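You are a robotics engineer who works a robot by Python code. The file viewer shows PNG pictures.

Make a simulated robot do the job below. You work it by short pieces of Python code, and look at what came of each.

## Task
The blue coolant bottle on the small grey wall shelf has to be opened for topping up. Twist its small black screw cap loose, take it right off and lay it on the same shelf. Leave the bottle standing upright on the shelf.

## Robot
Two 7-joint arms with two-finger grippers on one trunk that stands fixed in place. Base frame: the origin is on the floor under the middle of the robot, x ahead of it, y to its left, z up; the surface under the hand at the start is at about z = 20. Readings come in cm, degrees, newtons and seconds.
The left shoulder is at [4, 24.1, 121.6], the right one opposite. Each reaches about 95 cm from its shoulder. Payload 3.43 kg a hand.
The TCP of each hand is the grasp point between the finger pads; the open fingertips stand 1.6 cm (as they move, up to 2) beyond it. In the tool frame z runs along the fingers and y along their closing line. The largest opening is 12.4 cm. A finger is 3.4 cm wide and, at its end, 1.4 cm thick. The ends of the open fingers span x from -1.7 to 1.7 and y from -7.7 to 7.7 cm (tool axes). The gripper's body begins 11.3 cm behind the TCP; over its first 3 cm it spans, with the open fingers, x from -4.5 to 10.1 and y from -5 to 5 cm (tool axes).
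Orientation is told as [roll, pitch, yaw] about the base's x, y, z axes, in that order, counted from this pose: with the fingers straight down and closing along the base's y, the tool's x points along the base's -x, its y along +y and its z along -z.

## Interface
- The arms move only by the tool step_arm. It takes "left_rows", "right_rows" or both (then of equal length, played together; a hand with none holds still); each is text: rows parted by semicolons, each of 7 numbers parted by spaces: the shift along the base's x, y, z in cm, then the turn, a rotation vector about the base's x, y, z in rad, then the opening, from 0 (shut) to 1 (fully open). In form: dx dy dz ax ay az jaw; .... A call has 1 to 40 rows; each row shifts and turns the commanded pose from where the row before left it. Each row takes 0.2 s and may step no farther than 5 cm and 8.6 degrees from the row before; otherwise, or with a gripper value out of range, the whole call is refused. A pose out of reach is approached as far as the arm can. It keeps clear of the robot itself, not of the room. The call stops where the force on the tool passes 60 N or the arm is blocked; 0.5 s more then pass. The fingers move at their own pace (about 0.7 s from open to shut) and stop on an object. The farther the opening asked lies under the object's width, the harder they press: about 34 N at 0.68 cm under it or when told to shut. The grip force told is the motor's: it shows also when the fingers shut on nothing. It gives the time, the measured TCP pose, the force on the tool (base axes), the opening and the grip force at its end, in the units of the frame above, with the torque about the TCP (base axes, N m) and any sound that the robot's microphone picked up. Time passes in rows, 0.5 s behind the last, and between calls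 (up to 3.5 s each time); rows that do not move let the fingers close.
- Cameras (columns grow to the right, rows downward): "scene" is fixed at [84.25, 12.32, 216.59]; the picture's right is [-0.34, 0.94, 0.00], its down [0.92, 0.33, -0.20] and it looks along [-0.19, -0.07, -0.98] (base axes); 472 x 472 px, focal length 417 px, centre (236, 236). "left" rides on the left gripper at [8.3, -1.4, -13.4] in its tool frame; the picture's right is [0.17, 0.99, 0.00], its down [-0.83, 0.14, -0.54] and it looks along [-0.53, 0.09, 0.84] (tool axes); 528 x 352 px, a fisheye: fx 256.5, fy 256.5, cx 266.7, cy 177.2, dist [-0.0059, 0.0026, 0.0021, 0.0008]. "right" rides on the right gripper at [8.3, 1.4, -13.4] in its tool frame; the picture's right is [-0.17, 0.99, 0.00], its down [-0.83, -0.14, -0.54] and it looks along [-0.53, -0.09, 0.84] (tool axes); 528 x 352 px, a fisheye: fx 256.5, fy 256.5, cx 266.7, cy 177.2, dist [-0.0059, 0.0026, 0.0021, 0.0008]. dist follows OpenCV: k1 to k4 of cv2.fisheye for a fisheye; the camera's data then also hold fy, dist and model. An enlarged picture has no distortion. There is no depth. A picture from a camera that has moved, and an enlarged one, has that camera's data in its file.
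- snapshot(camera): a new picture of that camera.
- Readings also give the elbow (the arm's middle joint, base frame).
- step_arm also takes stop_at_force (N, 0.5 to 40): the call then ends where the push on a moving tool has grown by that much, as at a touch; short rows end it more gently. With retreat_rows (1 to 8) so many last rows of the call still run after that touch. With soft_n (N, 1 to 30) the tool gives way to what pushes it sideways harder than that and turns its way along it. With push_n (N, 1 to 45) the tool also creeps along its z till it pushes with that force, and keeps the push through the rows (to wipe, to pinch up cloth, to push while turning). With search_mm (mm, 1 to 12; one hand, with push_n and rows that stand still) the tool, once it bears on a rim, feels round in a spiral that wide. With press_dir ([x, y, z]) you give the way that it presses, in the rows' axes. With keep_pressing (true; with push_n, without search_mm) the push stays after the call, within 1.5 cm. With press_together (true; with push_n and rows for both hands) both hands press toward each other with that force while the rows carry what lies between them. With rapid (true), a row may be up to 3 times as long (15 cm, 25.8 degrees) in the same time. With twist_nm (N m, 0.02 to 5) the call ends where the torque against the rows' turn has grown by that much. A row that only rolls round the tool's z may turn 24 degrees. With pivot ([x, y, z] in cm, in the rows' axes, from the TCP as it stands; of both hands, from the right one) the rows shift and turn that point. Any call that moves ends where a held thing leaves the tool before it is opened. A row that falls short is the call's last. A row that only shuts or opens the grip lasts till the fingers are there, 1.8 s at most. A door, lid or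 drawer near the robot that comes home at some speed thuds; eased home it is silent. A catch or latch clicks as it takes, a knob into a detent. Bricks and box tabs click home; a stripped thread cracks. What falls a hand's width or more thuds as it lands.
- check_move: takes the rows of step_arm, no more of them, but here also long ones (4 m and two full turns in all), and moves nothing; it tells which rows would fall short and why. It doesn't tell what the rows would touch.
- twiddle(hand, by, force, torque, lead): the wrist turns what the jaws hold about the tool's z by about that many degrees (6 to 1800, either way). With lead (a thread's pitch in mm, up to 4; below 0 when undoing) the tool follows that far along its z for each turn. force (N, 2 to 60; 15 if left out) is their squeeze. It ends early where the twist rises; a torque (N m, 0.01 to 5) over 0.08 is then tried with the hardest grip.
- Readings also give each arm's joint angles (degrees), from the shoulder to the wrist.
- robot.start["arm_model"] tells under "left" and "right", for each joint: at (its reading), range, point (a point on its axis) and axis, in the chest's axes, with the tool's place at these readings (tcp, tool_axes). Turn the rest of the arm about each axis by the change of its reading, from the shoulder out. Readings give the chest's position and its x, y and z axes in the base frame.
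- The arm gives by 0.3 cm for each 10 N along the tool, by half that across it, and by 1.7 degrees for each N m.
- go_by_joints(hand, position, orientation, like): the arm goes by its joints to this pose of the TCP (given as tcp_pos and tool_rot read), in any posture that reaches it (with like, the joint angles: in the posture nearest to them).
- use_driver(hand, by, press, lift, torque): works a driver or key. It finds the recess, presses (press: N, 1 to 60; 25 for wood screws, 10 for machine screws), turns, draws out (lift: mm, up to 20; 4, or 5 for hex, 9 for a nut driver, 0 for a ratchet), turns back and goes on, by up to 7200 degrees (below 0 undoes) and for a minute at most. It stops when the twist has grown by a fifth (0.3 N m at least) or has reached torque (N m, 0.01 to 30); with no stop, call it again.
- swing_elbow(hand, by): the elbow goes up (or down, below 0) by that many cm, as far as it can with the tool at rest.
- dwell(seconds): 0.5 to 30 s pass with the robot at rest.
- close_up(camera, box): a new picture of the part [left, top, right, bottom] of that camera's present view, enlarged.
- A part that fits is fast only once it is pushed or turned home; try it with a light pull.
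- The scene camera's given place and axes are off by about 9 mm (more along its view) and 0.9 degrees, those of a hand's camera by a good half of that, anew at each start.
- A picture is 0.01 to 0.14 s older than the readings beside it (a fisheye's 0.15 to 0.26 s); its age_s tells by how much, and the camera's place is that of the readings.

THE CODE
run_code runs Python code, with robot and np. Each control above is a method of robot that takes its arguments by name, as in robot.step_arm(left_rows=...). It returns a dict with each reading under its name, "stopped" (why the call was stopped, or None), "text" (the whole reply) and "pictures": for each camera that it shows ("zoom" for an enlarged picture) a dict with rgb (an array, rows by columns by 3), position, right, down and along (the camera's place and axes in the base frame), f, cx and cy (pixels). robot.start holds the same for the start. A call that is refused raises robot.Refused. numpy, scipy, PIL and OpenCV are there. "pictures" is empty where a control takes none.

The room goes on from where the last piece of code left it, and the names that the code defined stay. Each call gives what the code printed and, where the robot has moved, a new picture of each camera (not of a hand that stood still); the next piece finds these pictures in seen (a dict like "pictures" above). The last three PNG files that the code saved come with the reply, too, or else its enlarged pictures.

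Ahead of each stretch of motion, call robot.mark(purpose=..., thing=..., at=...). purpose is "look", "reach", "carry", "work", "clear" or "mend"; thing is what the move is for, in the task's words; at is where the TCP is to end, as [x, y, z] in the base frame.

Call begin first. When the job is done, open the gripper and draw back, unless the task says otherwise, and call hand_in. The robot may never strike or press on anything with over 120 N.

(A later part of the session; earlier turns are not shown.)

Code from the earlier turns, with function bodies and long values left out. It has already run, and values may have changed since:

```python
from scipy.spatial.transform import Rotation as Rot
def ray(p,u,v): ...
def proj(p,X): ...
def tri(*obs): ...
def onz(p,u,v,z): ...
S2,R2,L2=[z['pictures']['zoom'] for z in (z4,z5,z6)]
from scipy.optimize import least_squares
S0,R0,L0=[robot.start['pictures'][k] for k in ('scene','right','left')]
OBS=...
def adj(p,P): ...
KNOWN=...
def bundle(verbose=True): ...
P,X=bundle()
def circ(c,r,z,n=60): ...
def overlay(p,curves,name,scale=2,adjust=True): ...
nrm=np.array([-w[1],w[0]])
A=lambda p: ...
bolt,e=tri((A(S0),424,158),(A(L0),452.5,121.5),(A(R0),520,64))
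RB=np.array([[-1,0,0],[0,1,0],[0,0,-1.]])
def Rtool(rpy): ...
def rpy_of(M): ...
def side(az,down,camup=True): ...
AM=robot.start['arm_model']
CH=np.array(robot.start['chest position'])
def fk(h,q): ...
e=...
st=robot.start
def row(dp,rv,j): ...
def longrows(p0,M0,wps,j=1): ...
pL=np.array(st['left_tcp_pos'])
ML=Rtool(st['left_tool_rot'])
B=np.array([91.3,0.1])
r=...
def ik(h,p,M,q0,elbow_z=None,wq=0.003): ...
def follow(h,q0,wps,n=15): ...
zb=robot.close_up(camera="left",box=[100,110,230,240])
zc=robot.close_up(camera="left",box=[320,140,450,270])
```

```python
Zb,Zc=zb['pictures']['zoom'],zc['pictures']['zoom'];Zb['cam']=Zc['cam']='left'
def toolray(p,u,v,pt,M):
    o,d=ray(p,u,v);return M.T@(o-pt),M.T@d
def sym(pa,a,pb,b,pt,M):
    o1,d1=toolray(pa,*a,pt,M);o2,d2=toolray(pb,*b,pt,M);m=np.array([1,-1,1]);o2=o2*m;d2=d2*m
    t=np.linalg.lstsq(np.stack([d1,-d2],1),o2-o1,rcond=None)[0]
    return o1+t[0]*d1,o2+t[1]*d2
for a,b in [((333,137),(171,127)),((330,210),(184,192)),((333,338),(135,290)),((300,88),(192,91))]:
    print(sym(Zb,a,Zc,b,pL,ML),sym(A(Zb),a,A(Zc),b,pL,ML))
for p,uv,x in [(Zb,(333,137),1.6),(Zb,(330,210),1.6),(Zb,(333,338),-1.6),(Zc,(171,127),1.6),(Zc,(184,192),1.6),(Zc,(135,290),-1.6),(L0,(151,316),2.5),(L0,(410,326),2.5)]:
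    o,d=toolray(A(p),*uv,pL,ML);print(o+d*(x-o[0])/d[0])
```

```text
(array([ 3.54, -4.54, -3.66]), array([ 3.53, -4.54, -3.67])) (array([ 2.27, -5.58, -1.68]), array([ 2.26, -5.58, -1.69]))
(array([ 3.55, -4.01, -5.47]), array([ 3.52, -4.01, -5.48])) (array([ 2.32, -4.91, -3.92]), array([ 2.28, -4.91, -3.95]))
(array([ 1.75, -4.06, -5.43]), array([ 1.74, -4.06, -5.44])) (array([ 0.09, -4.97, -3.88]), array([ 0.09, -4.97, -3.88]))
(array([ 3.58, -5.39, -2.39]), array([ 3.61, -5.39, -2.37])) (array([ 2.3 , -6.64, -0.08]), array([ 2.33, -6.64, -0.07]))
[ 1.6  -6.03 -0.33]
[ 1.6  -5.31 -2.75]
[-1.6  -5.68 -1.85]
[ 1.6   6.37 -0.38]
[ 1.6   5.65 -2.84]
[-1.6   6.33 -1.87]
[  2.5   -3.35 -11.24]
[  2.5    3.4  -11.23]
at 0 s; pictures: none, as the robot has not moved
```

```python
def cab_clear(p):
    dy=(41.2+0.085*p[0])-p[1];dz=p[2]-111
    return np.hypot(max(dy,0),max(dz,0)) if (dy>0 or dz>0) else max(dy,dz)
def wall_clear(p): return (np.array(p[:2])-X['c0'][:2])@nrm
def ease(n,r=0.25):
    t=(np.arange(n)+.5)/n;v=np.minimum(1,np.minimum(t,1-t)/r);return np.cumsum(v)/v.sum()
def mkrows(p0,M0,poses,jaws):
    out=[];mx=[0,0]
    if np.isscalar(jaws): jaws=[jaws]*len(poses)
    for (p,M),j in zip(poses,jaws):
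        dp=np.array(p)-p0;rv=Rot.from_matrix(M@M0.T).as_rotvec()
        mx=[max(mx[0],np.linalg.norm(dp)),max(mx[1],np.degrees(np.linalg.norm(rv)))]
        out.append(row(dp,rv,j));p0=np.array(p);M0=M
    print('rows',len(out),'max step',np.round(mx,2))
    return '; '.join(out)
def sim(h,q0,poses,every=3):
    q=np.array(q0,float)
    for i,(p,M) in enumerate(poses):
        q,e=ik(h,p,M,q);pts=fk(h,q)[2]
        if i%every==0 or i==len(poses)-1: print(i,np.round(p,1),'q',np.round(q),'e%.2f'%e,'el',np.round(pts[3]),'wr',np.round(pts[5]),'cab %.0f wall %.0f %.0f'%(cab_clear(pts[3]),wall_clear(pts[3]),wall_clear(pts[5])))
    return q
def ori(az,down,roll): # roll about tool z ; roll 0 = camera below/towards the robot
    return side(az,down,False)@Rot.from_euler('z',roll,degrees=True).as_matrix()
def bez(pts,s):
    pts=[np.array(p,float) for p in pts]
    while len(pts)>1: pts=[a+(b-a)*s for a,b in zip(pts,pts[1:])]
    return pts[0]
def slerp(M0,M1,s): return Rot.from_rotvec(Rot.from_matrix(M1@M0.T).as_rotvec()*s).as_matrix()@M0
AZ=-31;Mg=side(AZ,8);g=np.array([*B,111.]);ah=np.array([np.cos(np.radians(AZ)),np.sin(np.radians(AZ)),0])
pre=g-ah*14+[0,0,6];Mpre=side(AZ,22)
ss=ease(26,0.2)
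print('slerp')
poses1=[(pL+(pre-pL)*s,slerp(ML,Mpre,s)) for s in ss]
mkrows(pL,ML,poses1,1);q=sim('left',st['left_joint angles'],poses1)
poses2=[(bez([pre,g-ah*6+[0,0,1],g],s),slerp(Mpre,Mg,min(1,s*1.3))) for s in ease(12)]
sim('left',q,poses2,2)
print('roll early')
def o2(s):
    return ori(AZ*s,90-68*s**1.8,-180*(1-(1-s)**1.3))
poses1b=[(pL+(pre-pL)*s,o2(s)) for s in ease(32,0.2)]
mkrows(pL,ML,poses1b,1);q=sim('left',st['left_joint angles'],poses1b)
q=sim('left',q,poses2,2)
```

```text
slerp
rows 26 max step [2.47 7.41]
0 [ 31.4  13.9 133.9] q [ 138.   37.  -83.  106.  -95.  141. -153.] e0.00 el [ 25.  44. 145.] wr [ 31.  14. 158.] cab 34 wall 82 56
3 [ 34.7  13.4 132.7] q [ 132.   39.  -81.  104.  -95.  136. -144.] e0.00 el [ 26.  45. 142.] wr [ 35.  16. 157.] cab 31 wall 82 55
6 [ 41.3  12.5 130.4] q [ 121.   42.  -77.  101.  -94.  123. -125.] e0.00 el [ 29.  46. 137.] wr [ 42.  20. 154.] cab 26 wall 81 53
9 [ 48.3  11.5 127.9] q [ 110.   45.  -73.   98.  -93.  109. -105.] e0.00 el [ 30.  48. 132.] wr [ 47.  24. 149.] cab 21 wall 81 53
12 [ 55.2  10.6 125.5] q [100.  46. -68.  96. -94.  92. -85.] e0.00 el [ 31.  48. 128.] wr [ 50.  26. 144.] cab 17 wall 81 52
15 [ 62.2   9.7 123. ] q [ 91.  45. -65.  95. -99.  76. -62.] e0.00 el [ 32.  48. 124.] wr [ 53.  27. 138.] cab 13 wall 81 50
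18 [ 69.1   8.7 120.6] q [  84.   42.  -64.   93. -110.   62.  -35.] e0.00 el [ 33.  46. 120.] wr [ 55.  25. 133.] cab 9 wall 78 48
21 [ 75.7   7.8 118.3] q [  79.   35.  -62.   88. -129.   54.   -7.] e0.00 el [ 35.  43. 117.] wr [ 58.  21. 128.] cab 6 wall 75 43
24 [ 79.1   7.3 117.1] q [  76.   31.  -60.   84. -140.   53.    7.] e0.00 el [ 36.  40. 115.] wr [ 60.  19. 126.] cab 6 wall 72 40
25 [ 79.3   7.3 117. ] q [  76.   30.  -60.   84. -141.   53.    8.] e0.00 el [ 36.  40. 115.] wr [ 60.  19. 126.] cab 6 wall 72 40
0 [ 79.6   7.2 116.8] q [  76.   30.  -60.   83. -141.   52.    8.] e0.00 el [ 36.  40. 115.] wr [ 60.  19. 126.] cab 6 wall 71 40
2 [ 81.5   6.  115.4] q [  74.   27.  -59.   79. -142.   47.    8.] e0.00 el [ 37.  38. 114.] wr [ 62.  18. 123.] cab 7 wall 70 38
4 [ 84.4   4.3 113.7] q [  71.   22.  -58.   71. -142.   38.    7.] e0.00 el [ 38.  35. 112.] wr [ 64.  16. 120.] cab 9 wall 67 35
6 [ 87.    2.7 112.4] q [  70.   17.  -57.   62. -139.   28.    5.] e0.00 el [ 38.  32. 111.] wr [ 66.  15. 117.] cab 12 wall 64 33
8 [ 89.5   1.2 111.4] q [  72.   12.  -59.   50. -128.   19.   -2.] e0.00 el [ 39.  29. 112.] wr [ 69.  14. 115.] cab 16 wall 61 30
10 [ 91.1   0.2 111. ] q [  74.    7.  -61.   41. -113.   15.  -16.] e0.00 el [ 40.  26. 113.] wr [ 70.  13. 114.] cab 19 wall 59 29
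11 [ 91.3   0.1 111. ] q [  75.    7.  -61.   40. -110.   15.  -19.] e0.00 el [ 40.  26. 113.] wr [ 71.  13. 114.] cab 19 wall 59 28
roll early
rows 32 max step [2.01 7.61]
0 [ 31.3  13.9 133.9] q [ 138.   37.  -83.  106.  -96.  142. -154.] e0.00 el [ 24.  44. 145.] wr [ 31.  14. 158.] cab 34 wall 82 56
3 [ 33.5  13.6 133.2] q [ 136.   36.  -84.  105.  -98.  141. -146.] e0.00 el [ 25.  43. 145.] wr [ 33.  14. 158.] cab 34 wall 81 54
6 [ 38.3  12.9 131.5] q [ 133.   35.  -86.  101. -103.  138. -128.] e0.00 el [ 27.  42. 143.] wr [ 37.  13. 156.] cab 32 wall 79 51
9 [ 44.   12.1 129.5] q [ 128.   33.  -86.   98. -109.  134. -107.] e0.00 el [ 30.  41. 142.] wr [ 41.  13. 154.] cab 31 wall 77 48
12 [ 49.6  11.4 127.5] q [ 122.   32.  -84.   95. -116.  128.  -86.] e0.00 el [ 32.  41. 139.] wr [ 45.  12. 151.] cab 28 wall 75 46
15 [ 55.2  10.6 125.5] q [ 115.   31.  -80.   94. -123.  121.  -65.] e0.00 el [ 34.  41. 136.] wr [ 47.  13. 149.] cab 25 wall 74 44
18 [ 60.9   9.8 123.5] q [ 107.   31.  -75.   93. -131.  112.  -45.] e0.00 el [ 35.  41. 132.] wr [ 50.  14. 145.] cab 21 wall 73 43
21 [ 66.5   9.1 121.5] q [  96.   32.  -68.   93. -139.  101.  -26.] e0.00 el [ 36.  41. 126.] wr [ 52.  15. 141.] cab 16 wall 72 42
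24 [ 72.1   8.3 119.5] q [  85.   31.  -60.   91. -145.   86.  -11.] e0.00 el [ 37.  40. 120.] wr [ 55.  17. 135.] cab 10 wall 72 42
27 [ 77.    7.6 117.8] q [  74.   28.  -52.   87. -148.   70.   -2.] e0.00 el [ 37.  39. 114.] wr [ 58.  18. 129.] cab 6 wall 71 41
30 [ 79.2   7.3 117.1] q [  70.   26.  -49.   84. -147.   61.   -1.] e0.00 el [ 37.  38. 112.] wr [ 60.  19. 126.] cab 6 wall 70 40
31 [ 79.3   7.3 117. ] q [  70.   26.  -48.   84. -147.   61.   -1.] e0.00 el [ 37.  38. 112.] wr [ 60.  19. 126.] cab 6 wall 70 40
0 [ 79.6   7.2 116.8] q [  69.   26.  -48.   83. -147.   60.   -1.] e0.00 el [ 37.  38. 111.] wr [ 60.  19. 126.] cab 6 wall 70 40
2 [ 81.5   6.  115.4] q [  67.   23.  -47.   79. -148.   54.   -1.] e0.00 el [ 37.  36. 110.] wr [ 62.  18. 123.] cab 8 wall 68 38
4 [ 84.4   4.3 113.7] q [  66.   18.  -46.   71. -146.   44.   -3.] e0.00 el [ 37.  33. 109.] wr [ 64.  16. 120.] cab 11 wall 66 36
6 [ 87.    2.7 112.4] q [  65.   13.  -45.   62. -142.   34.   -7.] e0.00 el [ 38.  30. 109.] wr [ 66.  15. 117.] cab 14 wall 63 33
8 [ 89.5   1.2 111.4] q [  67.    8.  -45.   50. -132.   25.  -15.] e0.00 el [ 39.  27. 109.] wr [ 69.  14. 115.] cab 17 wall 60 30
10 [ 91.1   0.2 111. ] q [  70.    4.  -46.   41. -121.   21.  -25.] e0.00 el [ 39.  25. 111.] wr [ 70.  13. 114.] cab 20 wall 58 29
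11 [ 91.3   0.1 111. ] q [  71.    4.  -46.   40. -119.   21.  -27.] e0.00 el [ 39.  24. 111.] wr [ 71.  13. 114.] cab 20 wall 58 28
at 0 s; pictures: none, as the robot has not moved
```

```python
pre=g-ah*12.5+[0,0,16];Mpre=side(AZ,20)
poses1=[(pL+(pre-pL)*s,slerp(ML,Mpre,s)) for s in ease(24,0.15)]
rows1=mkrows(pL,ML,poses1,1);q=sim('left',st['left_joint angles'],poses1)
poses2=[(bez([pre,g-ah*7+[0,0,3],g],s),slerp(Mpre,Mg,s)) for s in ease(12)]
q=sim('left',q,poses2,1)
print(robot.check_move(left_rows=rows1)['text'])
```

```text
rows 24 max step [2.47 7.56]
0 [ 31.5  13.8 133.9] q [ 138.   37.  -83.  106.  -95.  141. -153.] e0.00 el [ 25.  44. 145.] wr [ 32.  14. 158.] cab 34 wall 82 56
3 [ 36.5  13.1 133.2] q [ 130.   39.  -81.  101.  -95.  134. -140.] e0.00 el [ 27.  45. 142.] wr [ 37.  17. 157.] cab 31 wall 82 54
6 [ 43.8  12.  132.2] q [ 120.   41.  -76.   95.  -93.  122. -122.] e0.00 el [ 29.  46. 137.] wr [ 44.  22. 155.] cab 26 wall 81 53
9 [ 51.   10.9 131.2] q [ 111.   42.  -71.   91.  -92.  107. -102.] e0.00 el [ 31.  47. 133.] wr [ 48.  25. 151.] cab 22 wall 80 52
12 [ 58.3   9.9 130.2] q [102.  42. -66.  89. -94.  91. -80.] e0.00 el [ 32.  47. 129.] wr [ 52.  27. 147.] cab 18 wall 79 51
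15 [ 65.5   8.8 129.1] q [  95.   40.  -63.   88. -100.   75.  -56.] e0.00 el [ 33.  46. 126.] wr [ 55.  26. 143.] cab 15 wall 78 49
18 [ 72.8   7.7 128.1] q [  90.   36.  -62.   85. -113.   63.  -28.] e0.00 el [ 35.  43. 123.] wr [ 57.  23. 139.] cab 12 wall 75 45
21 [ 79.2   6.7 127.2] q [  88.   29.  -62.   79. -130.   57.   -1.] e0.00 el [ 37.  39. 122.] wr [ 60.  19. 136.] cab 12 wall 70 40
23 [ 80.6   6.5 127. ] q [  87.   27.  -61.   77. -135.   56.    4.] e0.00 el [ 38.  38. 121.] wr [ 61.  18. 135.] cab 12 wall 69 39
0 [ 80.8   6.4 126.5] q [  87.   27.  -61.   76. -135.   56.    4.] e0.00 el [ 38.  38. 121.] wr [ 61.  18. 135.] cab 12 wall 69 39
1 [ 81.3   6.1 125.1] q [  85.   26.  -61.   76. -136.   53.    5.] e0.00 el [ 38.  38. 120.] wr [ 61.  18. 133.] cab 11 wall 69 38
2 [ 82.2   5.6 122.9] q [  82.   25.  -61.   75. -137.   50.    6.] e0.00 el [ 38.  37. 118.] wr [ 62.  18. 131.] cab 10 wall 68 38
3 [ 83.3   4.9 120.5] q [  79.   24.  -60.   73. -138.   46.    7.] e0.00 el [ 38.  36. 117.] wr [ 63.  17. 128.] cab 10 wall 68 37
4 [ 84.4   4.2 118.4] q [  77.   22.  -60.   70. -139.   41.    7.] e0.00 el [ 38.  35. 115.] wr [ 64.  16. 125.] cab 10 wall 67 35
5 [ 85.6   3.5 116.5] q [  75.   20.  -60.   67. -139.   37.    6.] e0.00 el [ 39.  34. 114.] wr [ 65.  16. 122.] cab 11 wall 66 34
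6 [ 86.8   2.8 114.8] q [  74.   18.  -59.   63. -138.   32.    5.] e0.00 el [ 39.  33. 113.] wr [ 66.  15. 120.] cab 12 wall 64 33
7 [ 88.1   2.  113.4] q [  73.   15.  -59.   58. -135.   28.    3.] e0.00 el [ 39.  31. 113.] wr [ 67.  14. 118.] cab 14 wall 63 32
8 [ 89.3   1.3 112.3] q [  73.   12.  -60.   52. -130.   22.   -1.] e0.00 el [ 39.  29. 113.] wr [ 69.  14. 117.] cab 15 wall 62 30
9 [ 90.4   0.6 111.5] q [  74.    9.  -60.   46. -121.   18.   -8.] e0.00 el [ 40.  27. 113.] wr [ 70.  13. 115.] cab 17 wall 60 29
10 [ 91.1   0.2 111.1] q [  74.    7.  -60.   41. -114.   16.  -16.] e0.00 el [ 40.  26. 113.] wr [ 70.  13. 115.] cab 19 wall 59 29
11 [ 91.3   0.1 111. ] q [  74.    7.  -60.   40. -110.   15.  -19.] e0.00 el [ 40.  26. 113.] wr [ 71.  13. 114.] cab 19 wall 59 28
every row is in reach
at 0 s; pictures: scene
```

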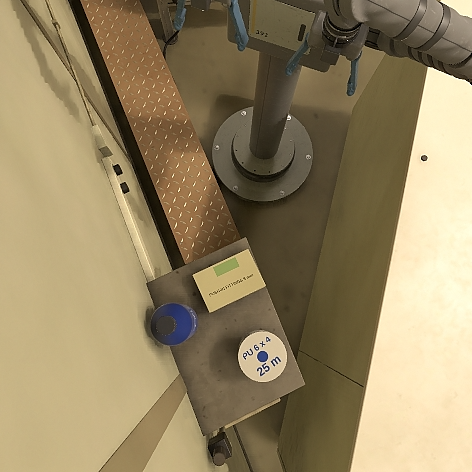

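```python
robot.mark(purpose="reach",thing="blue coolant bottle",at=[91.3,0.1,111.0])
rr=rows1.split('; ')
r1=robot.step_arm(left_rows='; '.join(rr[:14]))
print(r1['text'])
r=r1
if r1['stopped'] is None and cab_clear(r1['left_elbow'])>14.5:
    r2=robot.step_arm(left_rows='; '.join(rr[14:]));r=r2
    print(r2['text'])
```

```text
time: 3.5
left_tcp_pos: [60.74, 9.43, 129.89]
left_tool_rot: [-34.1, 39.6, 68.0]
left_contact_force: [-0.2, 0.2, -0.7]
left_torque: [-0.01, -0.04, 0.02]
left_opening: 12.4
left_grasp_force: 0.0
left_joint angles: [99.7, 41.8, -64.9, 88.8, -95.6, 86.0, -72.1]
left_elbow: [32.45, 46.53, 128.04]
right_tcp_pos: [32.18, -10.71, 139.05]
right_tool_rot: [0.0, -0.1, 0.0]
right_contact_force: [0.6, 0.0, 0.1]
right_torque: [-0.02, 0.0, 0.03]
right_opening: 12.39
right_grasp_force: 0.1
right_joint angles: [143.2, 29.4, -86.2, 94.0, -97.8, 147.3, -162.3]
right_elbow: [23.88, -39.54, 148.3]
left joints allow a turn about the tool's z of: [100.0, -270.0]
chest position: [0.01, -0.04, 121.59]
chest axes: [[1.0, 0.0, 0.0], [0.0, 1.0, 0.0], [0.0, 0.0, 1.0]]
time: 6.0
left_tcp_pos: [80.5, 6.59, 126.86]
left_tool_rot: [-0.1, 69.8, 148.8]
left_contact_force: [-0.5, -0.9, -1.1]
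left_torque: [-0.01, -0.01, 0.05]
left_opening: 12.4
left_grasp_force: 0.0
left_joint angles: [88.0, 27.5, -63.0, 76.8, -133.6, 55.6, 5.0]
left_elbow: [38.07, 38.74, 121.84]
right_tcp_pos: [32.18, -10.71, 139.05]
right_tool_rot: [0.0, -0.1, 0.0]
right_contact_force: [-0.1, -1.2, -0.1]
right_torque: [-0.01, -0.04, 0.03]
right_opening: 12.39
right_grasp_force: 0.2
right_joint angles: [143.2, 29.4, -86.2, 94.0, -97.8, 147.3, -162.3]
right_elbow: [23.88, -39.54, 148.3]
left joints allow a turn about the tool's z of: [200.0, -190.0]
chest position: [0.0, -0.04, 121.59]
chest axes: [[1.0, 0.0, 0.0], [0.0, 1.0, 0.0], [0.0, 0.0, 1.0]]
at 6 s; pictures: scene, left
```

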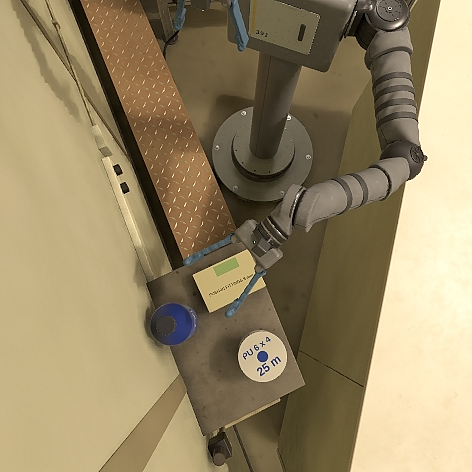

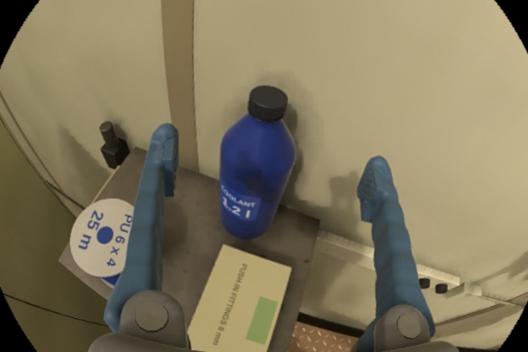

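```python
def cu(cam,box):
    p=robot.close_up(camera=cam,box=box)['pictures']['zoom'];p['cam']=cam;return p
L4=cu('left',[175,75,350,250]);L5=cu('left',[40,100,300,352]);S4=cu('scene',[150,215,290,355])
L40=dict(seen['left']);L40['cam']='left'
for n in ('cap','c0','c2','c3','spool','ba','bb','peg'): print(n,proj(A(L4),X[n]),proj(A(L5),X[n]),proj(A(L40),X[n]))
for p,nm in ((L4,'a.png'),(L5,'b.png'),(S4,'c.png')): overlay(p,[],nm)
```

```text
cap [[290.54  79.59]] [[486.63  44.48]] [[271.27  95.23]]
c0 [[433.19 434.12]] [[547.57 195.94]] [[322.19 220.9 ]]
c2 [[-499.97  617.06]] [[148.92 274.09]] [[ 58.67 258.92]]
c3 [[-113.83  215.62]] [[313.88 102.59]] [[136.83 145.35]]
spool [[-245.79  498.11]] [[257.5  223.28]] [[105.   234.82]]
ba [[351.18 572.33]] [[512.53 254.98]] [[292.38 268.22]]
bb [[158.69 502.09]] [[430.3  224.98]] [[224.59 244.65]]
peg [[-232.57  140.04]] [[263.15  70.31]] [[107.73 123.74]]
at 6 s; pictures: a.png, b.png, c.png
```

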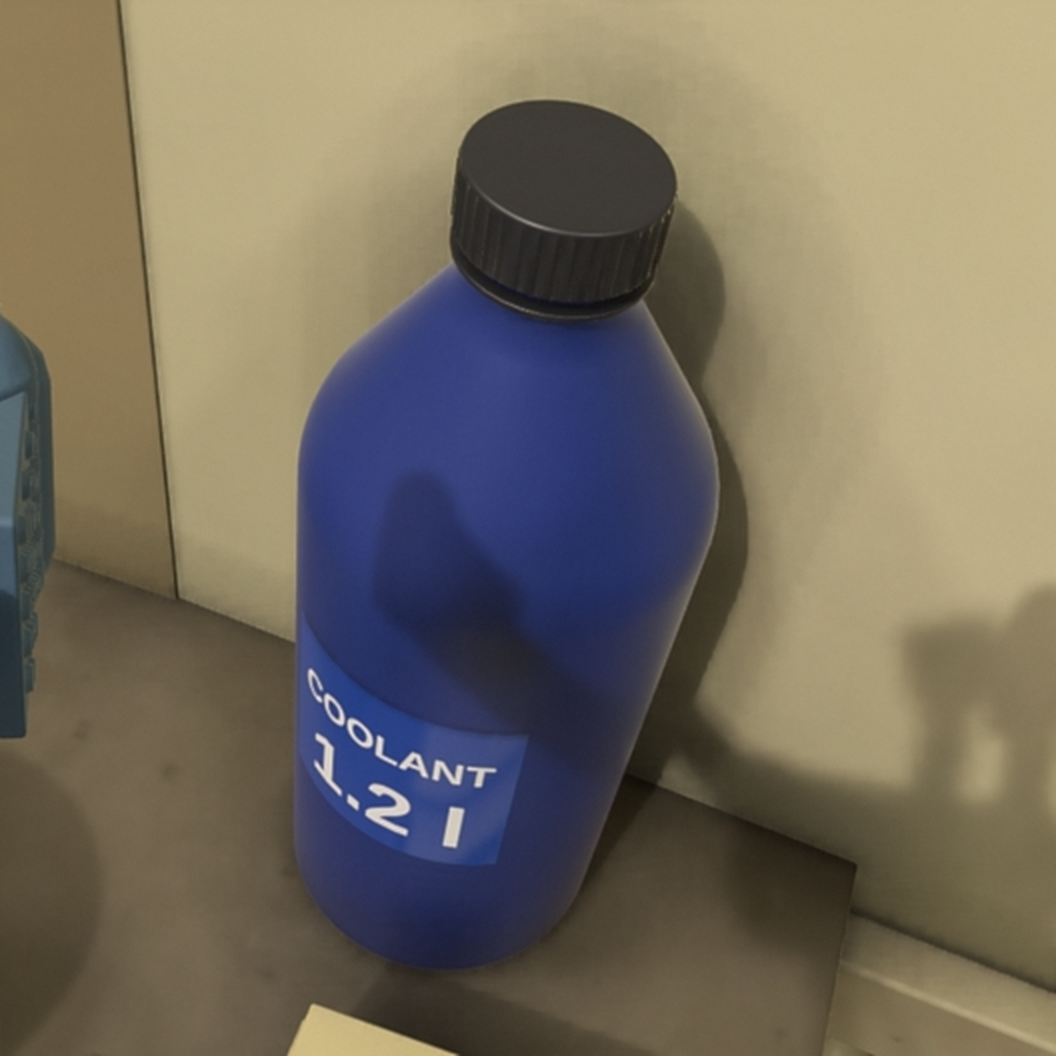

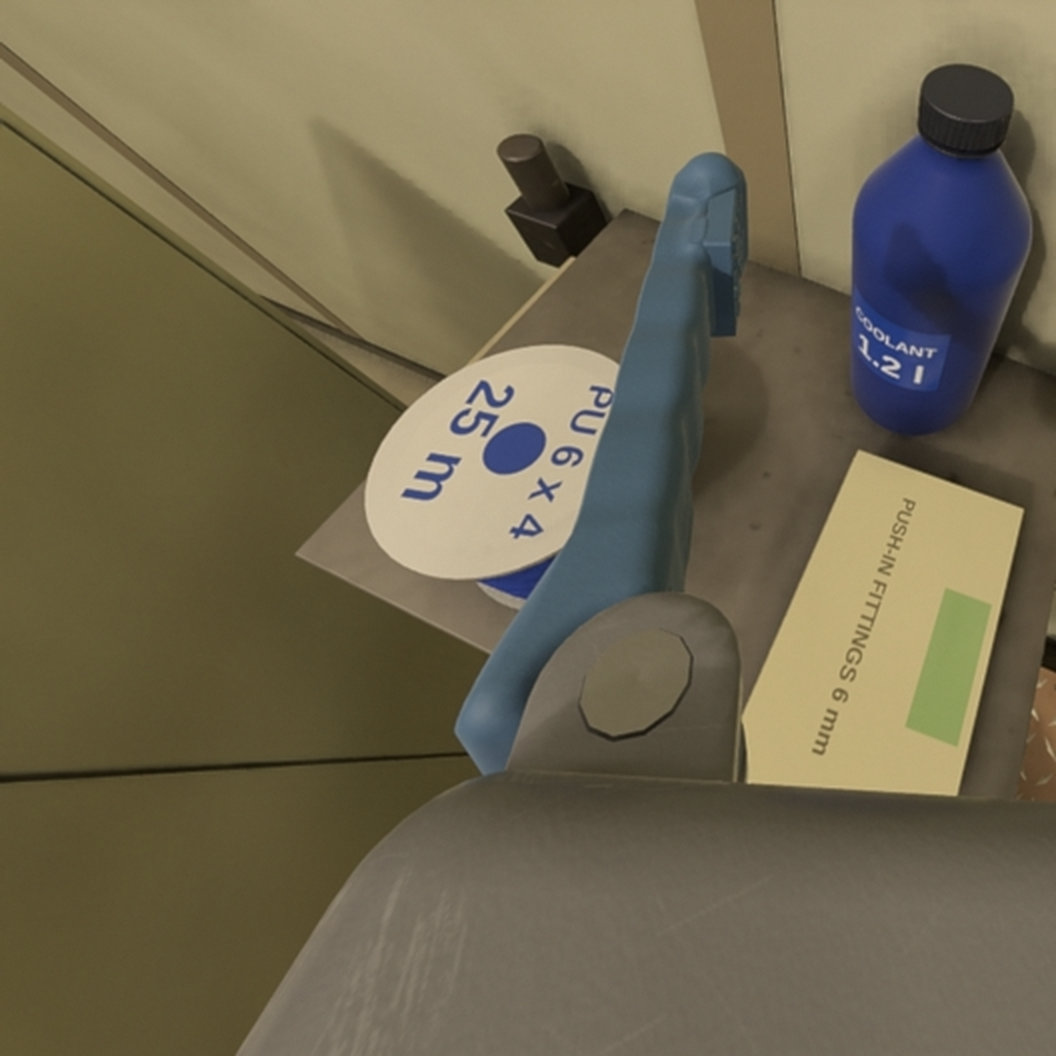

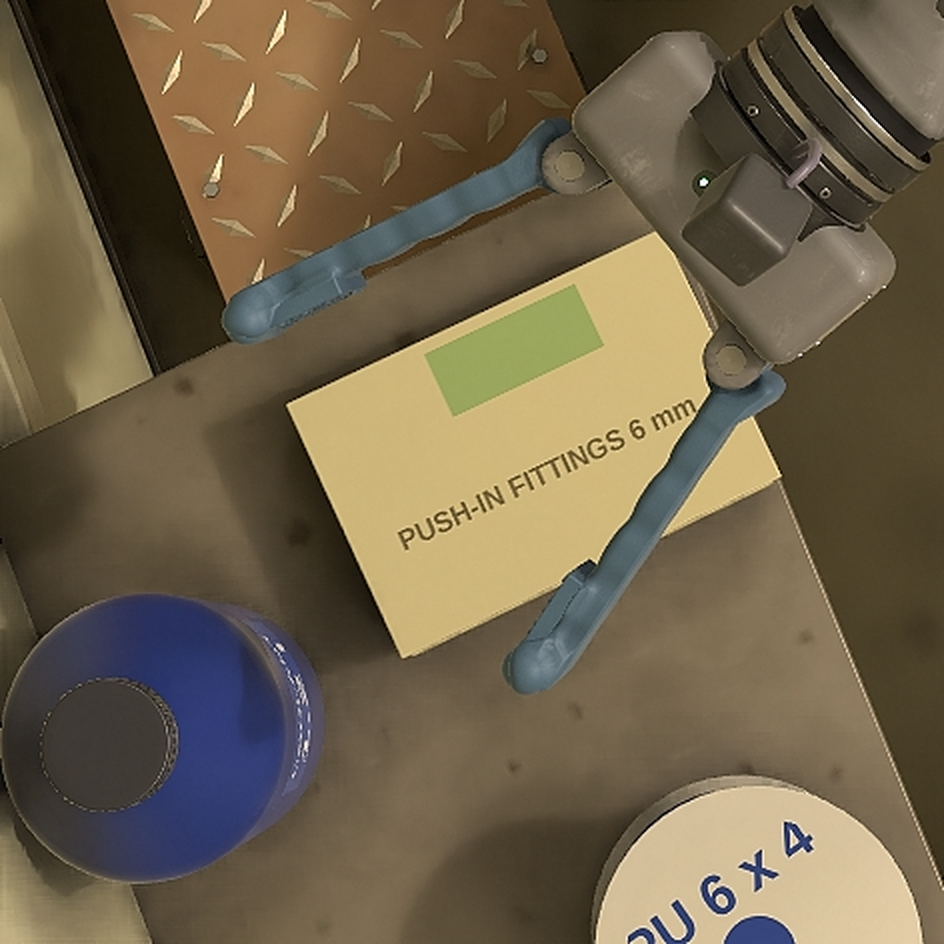

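```python
pL1=np.array(r['left_tcp_pos']);ML1=Rtool(r['left_tool_rot'])
pR=np.array(st['right_tcp_pos']);MR=Rtool(st['right_tool_rot'])
OBS['cap'].append((L4,283.5,83));OBS['c0'].append((L4,428.5,431.5));OBS['bb'].append((L4,156,502))
OBS['c2'].append((L5,147.5,276.5));OBS['c3'].append((L5,312,104.5));OBS['spool'].append((L5,257,223.5));OBS['ba'].append((L5,511.5,254));OBS['peg'].append((L5,260,74.5))
# symmetric tool-frame marks: name -> list of (pic,u,v,sign,tcp,M,sigma)
TOOL={'piv':[(S4,283.5,82.5,1,pL1,ML1,1),(S4,365.5,180,-1,pL1,ML1,1),(L5,318.5,341.5,-1,pL1,ML1,2),(L0,409.7,325.5,1,pL,ML,2),(R0,159.5,335,-1,pR,MR,2),(R0,395.5,318.5,1,pR,MR,2)],
'pad1':[(Zb,333,137,-1,pL,ML,3),(Zc,171,127,1,pL,ML,3)],
'pad2':[(Zb,330,210,-1,pL,ML,3),(Zc,184,192,1,pL,ML,3)],
'pad3':[(Zb,333,338,-1,pL,ML,3),(Zc,135,290,1,pL,ML,3)]}
T0={'piv':[2.5,3.4,-11.2],'pad1':[1.3,6.2,0],'pad2':[1.3,5.6,-2.4],'pad3':[-1.3,5.6,-2.4]}
def bundle(verbose=True):
    names=list(OBS);tn=list(TOOL)
    x0=np.concatenate([P['scene'],P['right'],P['left']]+[tri(*[(A(p),u,v) for p,u,v in OBS[n]])[0] for n in names]+[T0[n] for n in tn])
    def unpack(x): return dict(scene=x[:6],right=x[6:12],left=x[12:18]),{n:x[18+3*i:21+3*i] for i,n in enumerate(names+tn)}
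    def res(x):
        P,X=unpack(x);r=[]
        r+=list(P['scene']/np.array([.9,.9,1.5,.9,.9,.9]))
        r+=list(P['right']/np.array([.4,.4,.6,.5,.5,.5]))+list(P['left']/np.array([.4,.4,.6,.5,.5,.5]))
        for n in names:
            for p,u,v in OBS[n]: r+=list((proj(adj(p,P),X[n])[0]-[u,v])/1.0)
        for p,u,v,W in KNOWN: r+=list((proj(adj(p,P),np.array(W))[0]-[u,v])/4)
        for n in tn:
            for p,u,v,sg,t,M,sig in TOOL[n]: r+=list((proj(adj(p,P),t+M@(X[n]*[1,sg,1]))[0]-[u,v])/sig)
        r+=list((X['pad2']*[-1,1,1]-X['pad3'])/0.1)
        for g in (['c0','c1','c2','c3'],['ba','bb','bc','bd'],['b1','b2','b3','b4'],['p1','p2']):
            zz=np.array([X[n][2] for n in g]);r+=list((zz-zz.mean())/0.1)
        r+=[(X['p1'][2]-20)/0.7]+list((X['b1']+X['b4'])[:2]/2/0.2)
        return np.array(r)
    s=least_squares(res,x0,loss='soft_l1',f_scale=2)
    P_,X=unpack(s.x)
    print(P_,s.cost)
    if verbose:
        for n in names: print(n,X[n],[np.round(proj(adj(p,P_),X[n])[0]-[u,v],1).tolist() for p,u,v in OBS[n]])
        for n in tn: print(n,X[n],[np.round(proj(adj(p,P_),t+M@(X[n]*[1,sg,1]))[0]-[u,v],1).tolist() for p,u,v,sg,t,M,sig in TOOL[n]])
    return P_,X
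P,X=bundle()
c=X['cap'];zs=X['c0'][2]
cur=[circ(c,2.15,c[2]),circ(c,2.15,c[2]-1.8),circ(c,4.95,zs),circ(c,4.95,zs+19),circ(c,4.95,zs+14)]
overlay(L4,cur,'a.png');overlay(S2,cur,'b.png')
w=(X['c3']-X['c0'])[:2];w/=np.linalg.norm(w);nrm=np.array([-w[1],w[0]]);print(np.degrees(np.arctan2(w[1],w[0])),wall_clear(c))
```

```text
{'scene': array([ 0.22,  0.13,  0.22, -1.19,  0.65, -0.15]), 'right': array([-0.41, -0.43, -0.75,  0.27, -0.18, -0.27]), 'left': array([-0.6 ,  0.16,  0.05, -0.17,  0.14, -0.02])} 30.66676356020354
cap [ 91.95   0.2  123.27] [[1.1, 0.7], [-0.4, -0.4], [0.9, -0.4]]
c0 [ 85.02 -13.03  96.16] [[-0.5, 0.4], [-0.1, 0.7], [-0.1, 1.9]]
c1 [62.76  9.31 96.18] [[0.1, 0.2], [-0.7, 0.7], [0.8, -0.8]]
c2 [95.85 38.34 96.1 ] [[0.2, -1.0], [-0.7, -0.0], [0.5, 0.4], [-0.5, -0.8]]
c3 [117.56  16.77  96.11] [[-0.1, -0.9], [-0.1, -0.4], [0.5, 0.6], [0.3, -0.9]]
spool [ 92.11  23.95 105.97] [[-0.1, -0.1], [-0.1, -0.1], [-0.2, -0.0]]
ba [ 78.57  -0.83 101.09] [[-0.3, -0.0], [0.2, 0.3], [-0.3, -0.1], [-0.5, 0.6]]
bb [ 86.43   7.14 101.12] [[-0.8, -0.3], [-0.2, 0.1], [1.1, 0.1], [-0.3, 0.2]]
bc [ 74.51  19.08 101.09] [[-0.3, -0.3], [0.3, 0.3]]
bd [ 66.44  11.38 101.12] [[0.2, 0.3], [-0.2, -0.2]]
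b1 [  5.56 -23.76   5.34] [[0.4, 0.0], [0.4, 0.5], [-1.1, -0.1]]
b2 [23.29 -6.86  5.33] [[0.3, -0.2], [0.4, -0.1], [-1.2, 0.4]]
b3 [17.49 17.07  5.34] [[0.3, 0.4], [0.2, -0.6], [-1.6, 0.5]]
b4 [-6.04 23.82  5.35] [[0.1, 0.4], [-0.5, 0.2]]
p1 [51.15  6.02 20.05] [[0.2, 0.1], [-0.3, -0.2]]
p2 [ 70.74 -15.21  20.05] [[-0.3, 0.2], [0.6, -0.3]]
k1 [ 55.02 -35.86  90.47] [[0.8, 0.9], [-0.1, -0.2], [-0.4, 0.1]]
k2 [ 59.59 -31.64  90.38] [[0.2, 0.0], [-0.1, 0.0], [0.1, 0.1]]
peg [119.72  21.91 103.01] [[-0.4, 0.0], [1.6, -0.4], [-0.2, -0.8], [1.2, -3.0]]
piv [  1.45   3.87 -10.72] [[0.2, -0.5], [-0.6, 0.3], [1.1, -0.3], [-0.9, 1.7], [-1.4, 0.3], [1.6, -0.4]]
pad1 [1.36 6.33 0.1 ] [[-0.0, 0.3], [0.1, -0.3]]
pad2 [ 1.26  5.68 -2.25] [[-1.6, 1.3], [-1.1, -1.5]]
pad3 [-1.23  5.7  -2.26] [[-0.6, 0.5], [-1.3, -0.5]]
42.48716741615233 5.072481643355971
at 6 s; pictures: a.png, b.png
```

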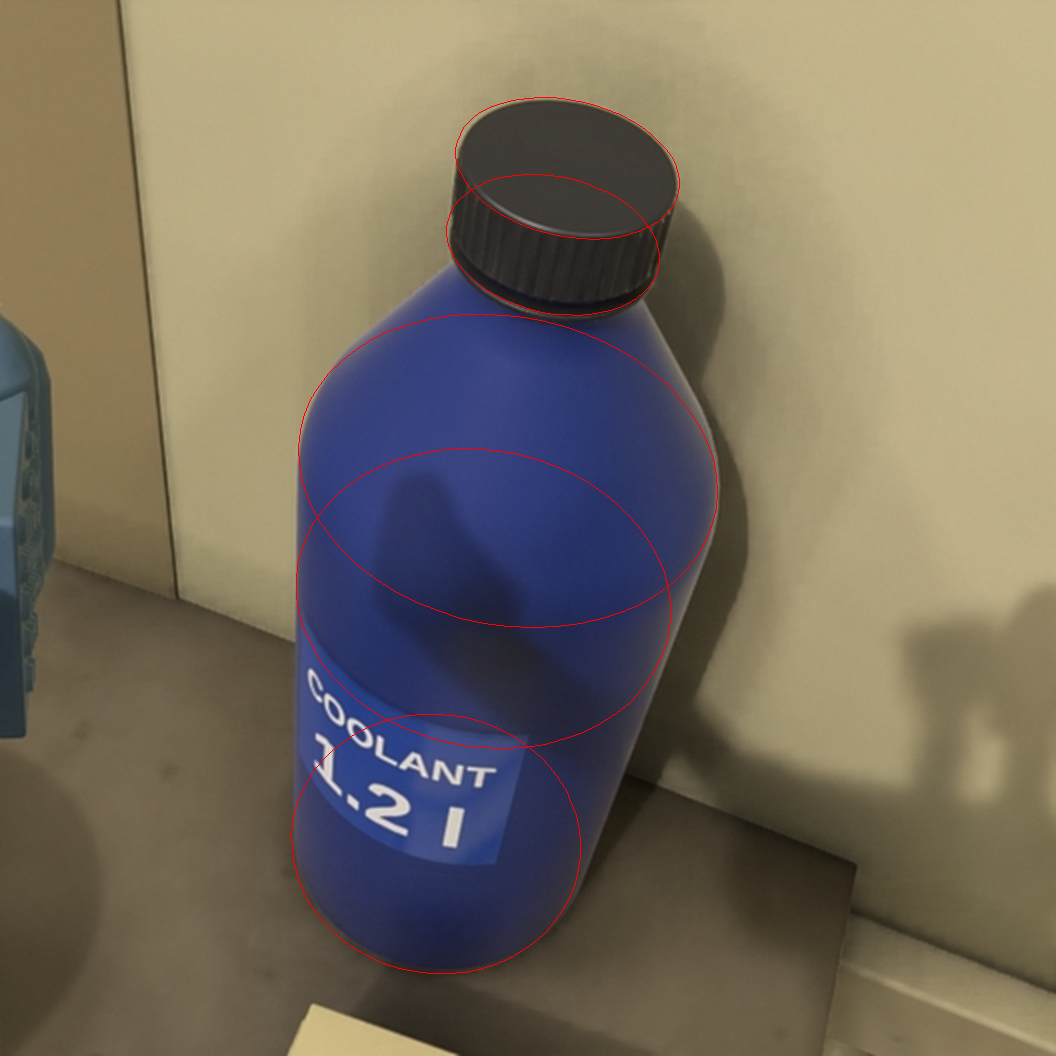

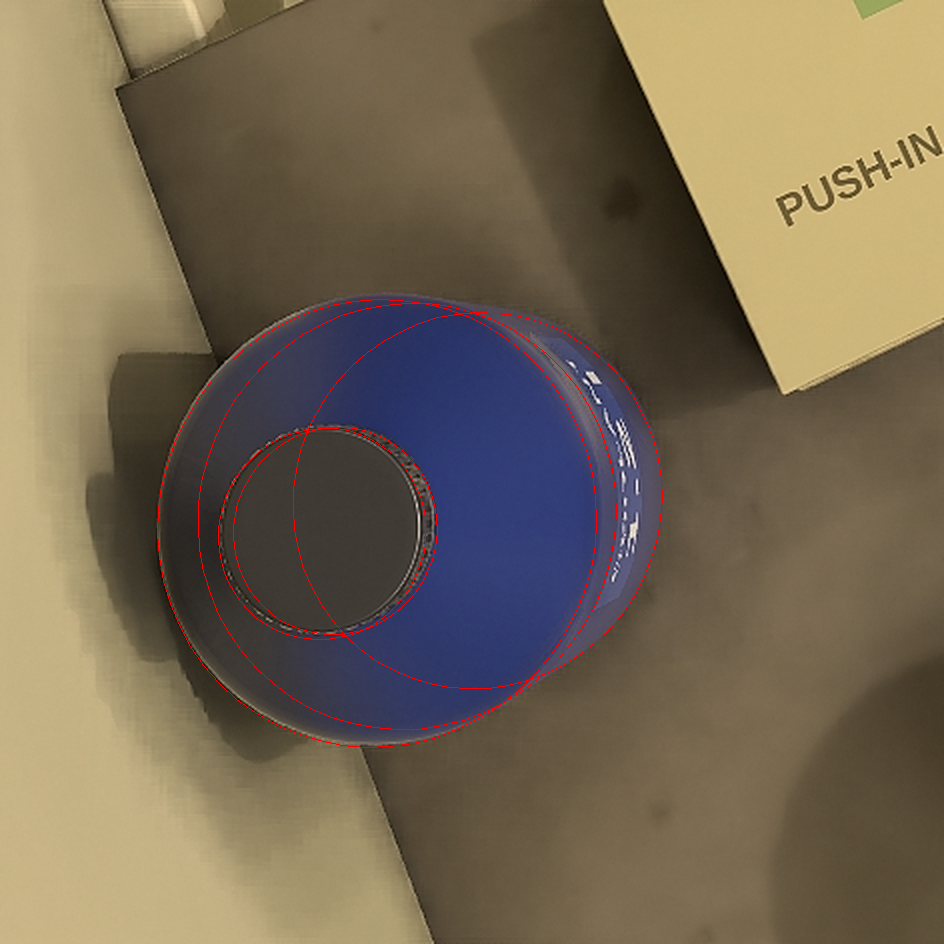

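```python
g=np.array([91.9,0.2,111.4]);Mg=side(AZ,0)
cL=(pre.copy(),Mpre.copy())  # commanded pose
poses2=[(bez([pre,g-ah*7+[0,0,2],g],s),slerp(Mpre,Mg,s)) for s in ease(14,0.3)]
rows2=mkrows(pL1,ML1,poses2,1)
q=sim('left',r['left_joint angles'],poses2,1)
print(robot.check_move(left_rows=rows2)['text'])
```

```text
rows 14 max step [2.53 2.04]
0 [ 80.7   6.5 126.7] q [  87.   27.  -63.   77. -134.   55.    5.] e0.00 el [ 38.  38. 122.] wr [ 61.  18. 135.] cab 12 wall 70 39
1 [ 81.1   6.3 125.7] q [  86.   27.  -63.   76. -135.   53.    6.] e0.00 el [ 38.  38. 121.] wr [ 61.  18. 134.] cab 12 wall 70 39
2 [ 81.8   5.9 124.2] q [  84.   27.  -62.   76. -136.   50.    7.] e0.00 el [ 38.  38. 119.] wr [ 62.  18. 132.] cab 11 wall 69 39
3 [ 82.7   5.4 122.2] q [  81.   26.  -62.   75. -138.   46.    8.] e0.00 el [ 38.  37. 118.] wr [ 63.  18. 129.] cab 10 wall 69 38
4 [ 83.8   4.8 120. ] q [  78.   24.  -61.   73. -139.   41.    9.] e0.00 el [ 38.  36. 116.] wr [ 63.  17. 126.] cab 9 wall 68 37
5 [ 84.9   4.2 118. ] q [  75.   22.  -60.   70. -140.   36.    9.] e0.00 el [ 38.  35. 114.] wr [ 64.  17. 123.] cab 10 wall 67 36
6 [ 86.1   3.6 116.3] q [  73.   20.  -59.   66. -140.   31.    9.] e0.00 el [ 38.  34. 113.] wr [ 65.  16. 121.] cab 11 wall 66 35
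7 [ 87.2   2.9 114.8] q [  72.   18.  -59.   62. -139.   25.    8.] e0.00 el [ 38.  33. 112.] wr [ 66.  15. 118.] cab 12 wall 65 34
8 [ 88.4   2.3 113.6] q [  72.   15.  -59.   57. -135.   19.    6.] e0.00 el [ 39.  31. 112.] wr [ 68.  15. 116.] cab 13 wall 64 32
9 [ 89.6   1.6 112.6] q [  73.   13.  -63.   51. -128.   12.    4.] e0.00 el [ 39.  30. 112.] wr [ 69.  14. 114.] cab 15 wall 62 31
10 [ 90.6   1.  112. ] q [  76.   11.  -73.   45. -119.    3.    8.] e0.01 el [ 40.  28. 114.] wr [ 70.  14. 113.] cab 16 wall 61 30
11 [ 91.3   0.5 111.6] q [  79.    9.  -83.   40. -116.   -4.   17.] e0.00 el [ 40.  27. 115.] wr [ 70.  13. 112.] cab 18 wall 60 29
12 [ 91.8   0.3 111.5] q [  81.    8.  -88.   36. -116.   -8.   23.] e0.00 el [ 40.  26. 116.] wr [ 71.  13. 112.] cab 19 wall 59 29
13 [ 91.9   0.2 111.4] q [  81.    7.  -89.   35. -116.   -9.   25.] e0.00 el [ 40.  25. 116.] wr [ 71.  13. 111.] cab 20 wall 59 29
every row is in reach
at 6 s; pictures: scene
```

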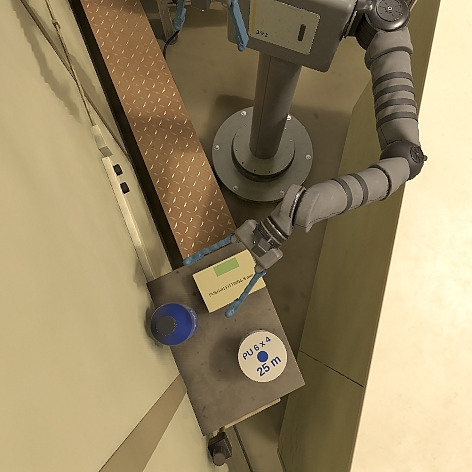

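```python
def carry(g,az0,T,az1,n=22):
    up=g+np.r_[nrm*1.5,7.5]
    ps=[(g+(up-g)*s,side(az0,0)) for s in (0.3,0.65,1)]
    ps+=[(bez([up,up+[-12,2,2],T+[8,8,9],T],s),side(az0+(az1-az0)*s,0)) for s in ease(n)]
    return ps
for az in (-31,-34):
    a_=side(az,0)[:,2]
    ps=[(bez([pre,g-a_*7+[0,0,2],g],s),slerp(Mpre,side(az,0),s)) for s in ease(14,0.3)]
    print('az',az);q=sim('left',r['left_joint angles'],ps,4)
    for az1 in (-34,-50):
        print('carry',az1);sim('left',q,carry(g,az,np.array([57,-13,114.]),az1),4)
```

```text
az -31
0 [ 80.7   6.5 126.7] q [  87.   27.  -63.   77. -134.   55.    5.] e0.00 el [ 38.  38. 122.] wr [ 61.  18. 135.] cab 12 wall 70 39
4 [ 83.8   4.8 120. ] q [  78.   24.  -61.   73. -139.   41.    9.] e0.00 el [ 38.  36. 116.] wr [ 63.  17. 126.] cab 9 wall 68 37
8 [ 88.4   2.3 113.6] q [  72.   15.  -59.   57. -135.   19.    6.] e0.00 el [ 39.  31. 112.] wr [ 68.  15. 116.] cab 13 wall 64 32
12 [ 91.8   0.3 111.5] q [  81.    8.  -88.   36. -116.   -8.   23.] e0.00 el [ 40.  26. 116.] wr [ 71.  13. 112.] cab 19 wall 59 29
13 [ 91.9   0.2 111.4] q [  81.    7.  -89.   35. -116.   -9.   25.] e0.00 el [ 40.  25. 116.] wr [ 71.  13. 111.] cab 20 wall 59 29
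carry -34
0 [ 91.6   0.5 113.6] q [  81.    9.  -84.   39. -117.   -4.   20.] e0.00 el [ 40.  27. 116.] wr [ 71.  13. 114.] cab 18 wall 60 29
4 [ 90.1   1.4 119. ] q [  79.   14.  -69.   50. -131.    9.   17.] e0.00 el [ 40.  30. 116.] wr [ 69.  14. 119.] cab 15 wall 62 31
8 [ 83.6   1.4 120. ] q [  68.   19.  -54.   74. -157.   26.   22.] e0.00 el [ 38.  34. 110.] wr [ 63.  14. 120.] cab 10 wall 67 35
12 [ 74.6  -1.1 120.6] q [  50.   11.  -30.   95. -164.   48.   -3.] e1.18 el [ 34.  30. 101.] wr [ 55.  13. 121.] cab 14 wall 66 40
16 [ 66.2  -5.6 119.6] q [  40.    7.  -26.  107. -164.   54.  -12.] e4.48 el [30. 27. 96.] wr [ 49.  12. 118.] cab 17 wall 67 43
20 [ 59.2 -10.9 116.1] q [  15.  -23.  -14.  114. -164.   54.  -52.] e6.33 el [16.  9. 90.] wr [ 42.   6. 110.] cab 33 wall 63 43
24 [ 57. -13. 114.] q [  10.  -23.  -18.  115. -164.   49.  -52.] e6.31 el [13.  9. 89.] wr [ 40.   4. 108.] cab 33 wall 65 43
carry -50
0 [ 91.6   0.5 113.6] q [  81.    9.  -84.   39. -117.   -4.   20.] e0.00 el [ 40.  27. 116.] wr [ 71.  13. 114.] cab 18 wall 60 29
4 [ 90.1   1.4 119. ] q [  80.   14.  -71.   50. -129.    8.   17.] e0.00 el [ 40.  30. 116.] wr [ 69.  14. 119.] cab 15 wall 62 31
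8 [ 83.6   1.4 120. ] q [  72.   22.  -59.   72. -146.   21.   20.] e0.00 el [ 38.  35. 112.] wr [ 63.  15. 120.] cab 9 wall 67 35
12 [ 74.6  -1.1 120.6] q [  65.   27.  -55.   93. -157.   32.   24.] e0.00 el [ 35.  38. 109.] wr [ 56.  14. 121.] cab 6 wall 71 40
16 [ 66.2  -5.6 119.6] q [  55.   24.  -49.  108. -164.   43.   20.] e0.00 el [ 34.  37. 104.] wr [ 49.  11. 120.] cab 7 wall 71 43
20 [ 59.2 -10.9 116.1] q [  33.    3.  -30.  115. -164.   57.  -17.] e0.64 el [26. 24. 92.] wr [ 43.   8. 116.] cab 19 wall 67 43
24 [ 57. -13. 114.] q [  27.   -2.  -29.  116. -164.   58.  -24.] e0.82 el [23. 21. 90.] wr [ 42.   6. 114.] cab 22 wall 67 43
az -34
0 [ 80.7   6.5 126.7] q [  87.   27.  -63.   77. -134.   55.    5.] e0.00 el [ 38.  38. 122.] wr [ 61.  18. 135.] cab 12 wall 70 39
4 [ 83.9   5.  120. ] q [  78.   24.  -61.   72. -136.   40.    7.] e0.00 el [ 38.  37. 116.] wr [ 64.  18. 126.] cab 9 wall 68 37
8 [ 88.5   2.4 113.6] q [  73.   16.  -61.   55. -121.   17.   -5.] e0.00 el [ 39.  31. 112.] wr [ 68.  16. 116.] cab 13 wall 64 33
12 [ 91.8   0.3 111.5] q [ 69.   0. -36.  32. -81.  20. -75.] e0.00 el [ 39.  23. 111.] wr [ 71.  14. 112.] cab 22 wall 57 29
13 [ 91.9   0.2 111.4] q [ 69.  -1. -34.  30. -80.  21. -78.] e0.00 el [ 39.  22. 111.] wr [ 72.  14. 111.] cab 23 wall 57 29
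carry -34
0 [ 91.6   0.5 113.6] q [ 70.   3. -40.  36. -85.  19. -65.] e0.00 el [ 39.  24. 111.] wr [ 71.  14. 114.] cab 21 wall 58 29
4 [ 90.1   1.4 119. ] q [  73.   10.  -50.   48. -106.   18.  -30.] e0.00 el [ 40.  28. 113.] wr [ 70.  15. 119.] cab 17 wall 61 31
8 [ 83.6   1.4 120. ] q [  63.   15.  -41.   73. -144.   30.   -3.] e0.00 el [ 37.  31. 107.] wr [ 63.  15. 120.] cab 13 wall 65 35
12 [ 74.6  -1.1 120.6] q [  51.   11.  -31.   95. -164.   48.   -3.] e0.37 el [ 34.  30. 101.] wr [ 55.  13. 121.] cab 14 wall 66 40
16 [ 66.2  -5.6 119.6] q [  41.    7.  -27.  107. -164.   54.  -11.] e4.04 el [30. 27. 96.] wr [ 49.  12. 119.] cab 16 wall 67 43
20 [ 59.2 -10.9 116.1] q [  15.  -23.  -14.  114. -164.   54.  -52.] e6.25 el [16.  9. 90.] wr [ 42.   6. 110.] cab 33 wall 63 43
24 [ 57. -13. 114.] q [  10.  -23.  -18.  115. -164.   49.  -52.] e6.31 el [13.  9. 89.] wr [ 40.   4. 108.] cab 33 wall 65 43
carry -50
0 [ 91.6   0.5 113.6] q [ 70.   3. -40.  36. -85.  19. -65.] e0.00 el [ 39.  24. 111.] wr [ 71.  14. 114.] cab 21 wall 58 29
4 [ 90.1   1.4 119. ] q [  73.   10.  -50.   48. -104.   18.  -32.] e0.00 el [ 40.  28. 113.] wr [ 70.  15. 119.] cab 17 wall 61 31
8 [ 83.6   1.4 120. ] q [  65.   17.  -45.   71. -132.   27.   -9.] e0.00 el [ 37.  33. 109.] wr [ 64.  16. 120.] cab 12 wall 66 36
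12 [ 74.6  -1.1 120.6] q [  57.   21.  -42.   92. -148.   38.    2.] e0.00 el [ 35.  35. 105.] wr [ 56.  15. 121.] cab 9 wall 69 40
16 [ 66.2  -5.6 119.6] q [  51.   20.  -42.  107. -159.   46.    8.] e0.00 el [ 33.  34. 101.] wr [ 49.  12. 120.] cab 10 wall 70 43
20 [ 59.2 -10.9 116.1] q [  33.    3.  -31.  115. -164.   57.  -17.] e0.52 el [26. 24. 92.] wr [ 43.   8. 116.] cab 19 wall 67 43
24 [ 57. -13. 114.] q [  27.   -2.  -29.  116. -164.   58.  -24.] e0.82 el [23. 21. 90.] wr [ 42.   6. 114.] cab 22 wall 67 43
at 6 s; pictures: none, as the robot has not moved
```

```python
for T in ([57,-13,116.],[56,-6,116.]):
  for az in (0,-20,-35,-50,-65,-80):
    out=[]
    for ez in (95,105,115,125,135):
        for q0 in ([70,20,-55,100,-140,40,10],[70,20,-55,100,20,-40,-90],[70,20,-55,100,140,40,90]):
            q,e=ik('left',np.array(T),side(az,0),np.array(q0,float),ez,1e-4)
            if e<0.05:
                el=fk('left',q)[2][3];out.append('z%.0f c%.0f (%.0f %.0f %.0f)'%(el[2],cab_clear(el),*q[4:]))
    print(T,az,' | '.join(dict.fromkeys(out)))
```

```text
[57, -13, 116.0] 0 z95 c31 (-19 -100 -103) | z95 c31 (100 100 15) | z105 c26 (16 -126 -67) | z105 c26 (106 126 23) | z115 c25 (42 -138 -40) | z115 c25 (116 138 34) | z125 c30 (61 -139 -20) | z125 c30 (134 139 53) | z135 c39 (73 -128 -7) | z135 c39 (162 128 82)
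[57, -13, 116.0] -20 z95 c23 (-1 -85 -111) | z95 c23 (130 85 20) | z105 c17 (12 -97 -82) | z105 c18 (133 97 39) | z115 c17 (22 -103 -60) | z115 c17 (138 103 55) | z125 c23 (32 -106 -41) | z125 c23 (145 106 72) | z135 c32 (41 -104 -21) | z135 c32 (156 104 93)
[57, -13, 116.0] -35 z95 c18 (13 -67 -125) | z95 c18 (156 68 18) | z105 c12 (12 -71 -95) | z105 c12 (152 71 46) | z115 c11 (12 -75 -72) | z115 c11 (150 75 66) | z125 c18 (14 -78 -51) | z125 c18 (150 78 85) | z135 c29 (16 -81 -28) | z135 c29 (150 81 105)
[57, -13, 116.0] -50 z95 c15 (37 -53 -149) | z105 c8 (20 -45 -114) | z115 c7 (5 -44 -83) | z115 c7 (162 44 74) | z125 c15 (-6 -49 -53) | z125 c15 (149 49 101) | z135 c27 (-11 -58 -25) | z135 c27 (138 58 124)
[57, -13, 116.0] -65 z95 c15 (-136 52 -28) | z99 c10 (67 -39 -172) | z105 c6 (-136 26 8) | z105 c6 (57 -26 -159) | z113 c4 (-164 15 53) | z115 c5 (6 -14 -99) | z117 c7 (164 14 91) | z125 c15 (-42 -24 -33) | z125 c15 (126 24 135) | z135 c26 (-47 -43 -2) | z135 c26 (111 43 156)
[57, -13, 116.0] -80 z95 c21 (-123 75 -60) | z95 c21 (99 -75 162) | z105 c7 (-81 35 -50) | z105 c7 (117 -35 147) | z115 c6 (-25 17 -83) | z115 c6 (163 -17 105) | z125 c15 (48 24 -148) | z115 c6 (164 -16 105) | z135 c26 (72 48 -169)
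[56, -6, 116.0] 0 z95 c24 (-7 -109 -98) | z95 c24 (103 109 12) | z105 c19 (21 -131 -64) | z105 c19 (106 131 21) | z115 c19 (45 -143 -37) | z115 c19 (113 143 31) | z125 c24 (63 -145 -16) | z125 c24 (128 145 49) | z135 c34 (73 -135 -2) | z135 c34 (152 135 77)
[56, -6, 116.0] -20 z95 c16 (6 -87 -109) | z95 c16 (135 87 20) | z105 c10 (14 -96 -82) | z105 c10 (135 96 39) | z115 c10 (21 -102 -61) | z115 c10 (138 102 56) | z125 c18 (29 -105 -41) | z125 c18 (142 105 72) | z135 c28 (36 -106 -21) | z135 c28 (149 106 92)
[56, -6, 116.0] -35 z95 c11 (20 -67 -125) | z95 c11 (163 67 19) | z105 c5 (14 -68 -97) | z105 c5 (157 68 46) | z115 c5 (10 -70 -74) | z115 c5 (152 70 67) | z125 c15 (9 -75 -52) | z125 c15 (147 75 86) | z135 c26 (10 -80 -29) | z135 c26 (144 80 106)
[56, -6, 116.0] -50 z95 c8 (-162 52 2) | z95 c8 (45 -52 -151) | z105 c1 (25 -40 -119) | z115 c4 (4 -39 -85) | z115 c4 (164 39 75) | z125 c14 (-12 -44 -53) | z125 c14 (145 44 104) | z135 c24 (-19 -56 -24) | z135 c24 (132 56 127)
[56, -6, 116.0] -65 z95 c9 (-127 52 -30) | z105 c0 (-121 25 -4) | z105 c0 (71 -25 -171) | z115 c4 (-164 8 59) | z115 c4 (14 -8 -110) | z117 c6 (164 8 94) | z125 c14 (-57 -20 -22) | z125 c14 (113 20 148) | z135 c24 (-57 -42 3) | z135 c24 (101 42 161)
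[56, -6, 116.0] -80 z95 c14 (-112 73 -59) | z95 c14 (109 -73 162) | z105 c2 (-74 38 -57) | z105 c2 (126 -38 143) | z115 c4 (-23 22 -87) | z114 c3 (164 -23 107) | z125 c14 (37 28 -140) | z114 c3 (164 -22 107) | z135 c24 (63 49 -166)
at 6 s; pictures: none, as the robot has not moved
```

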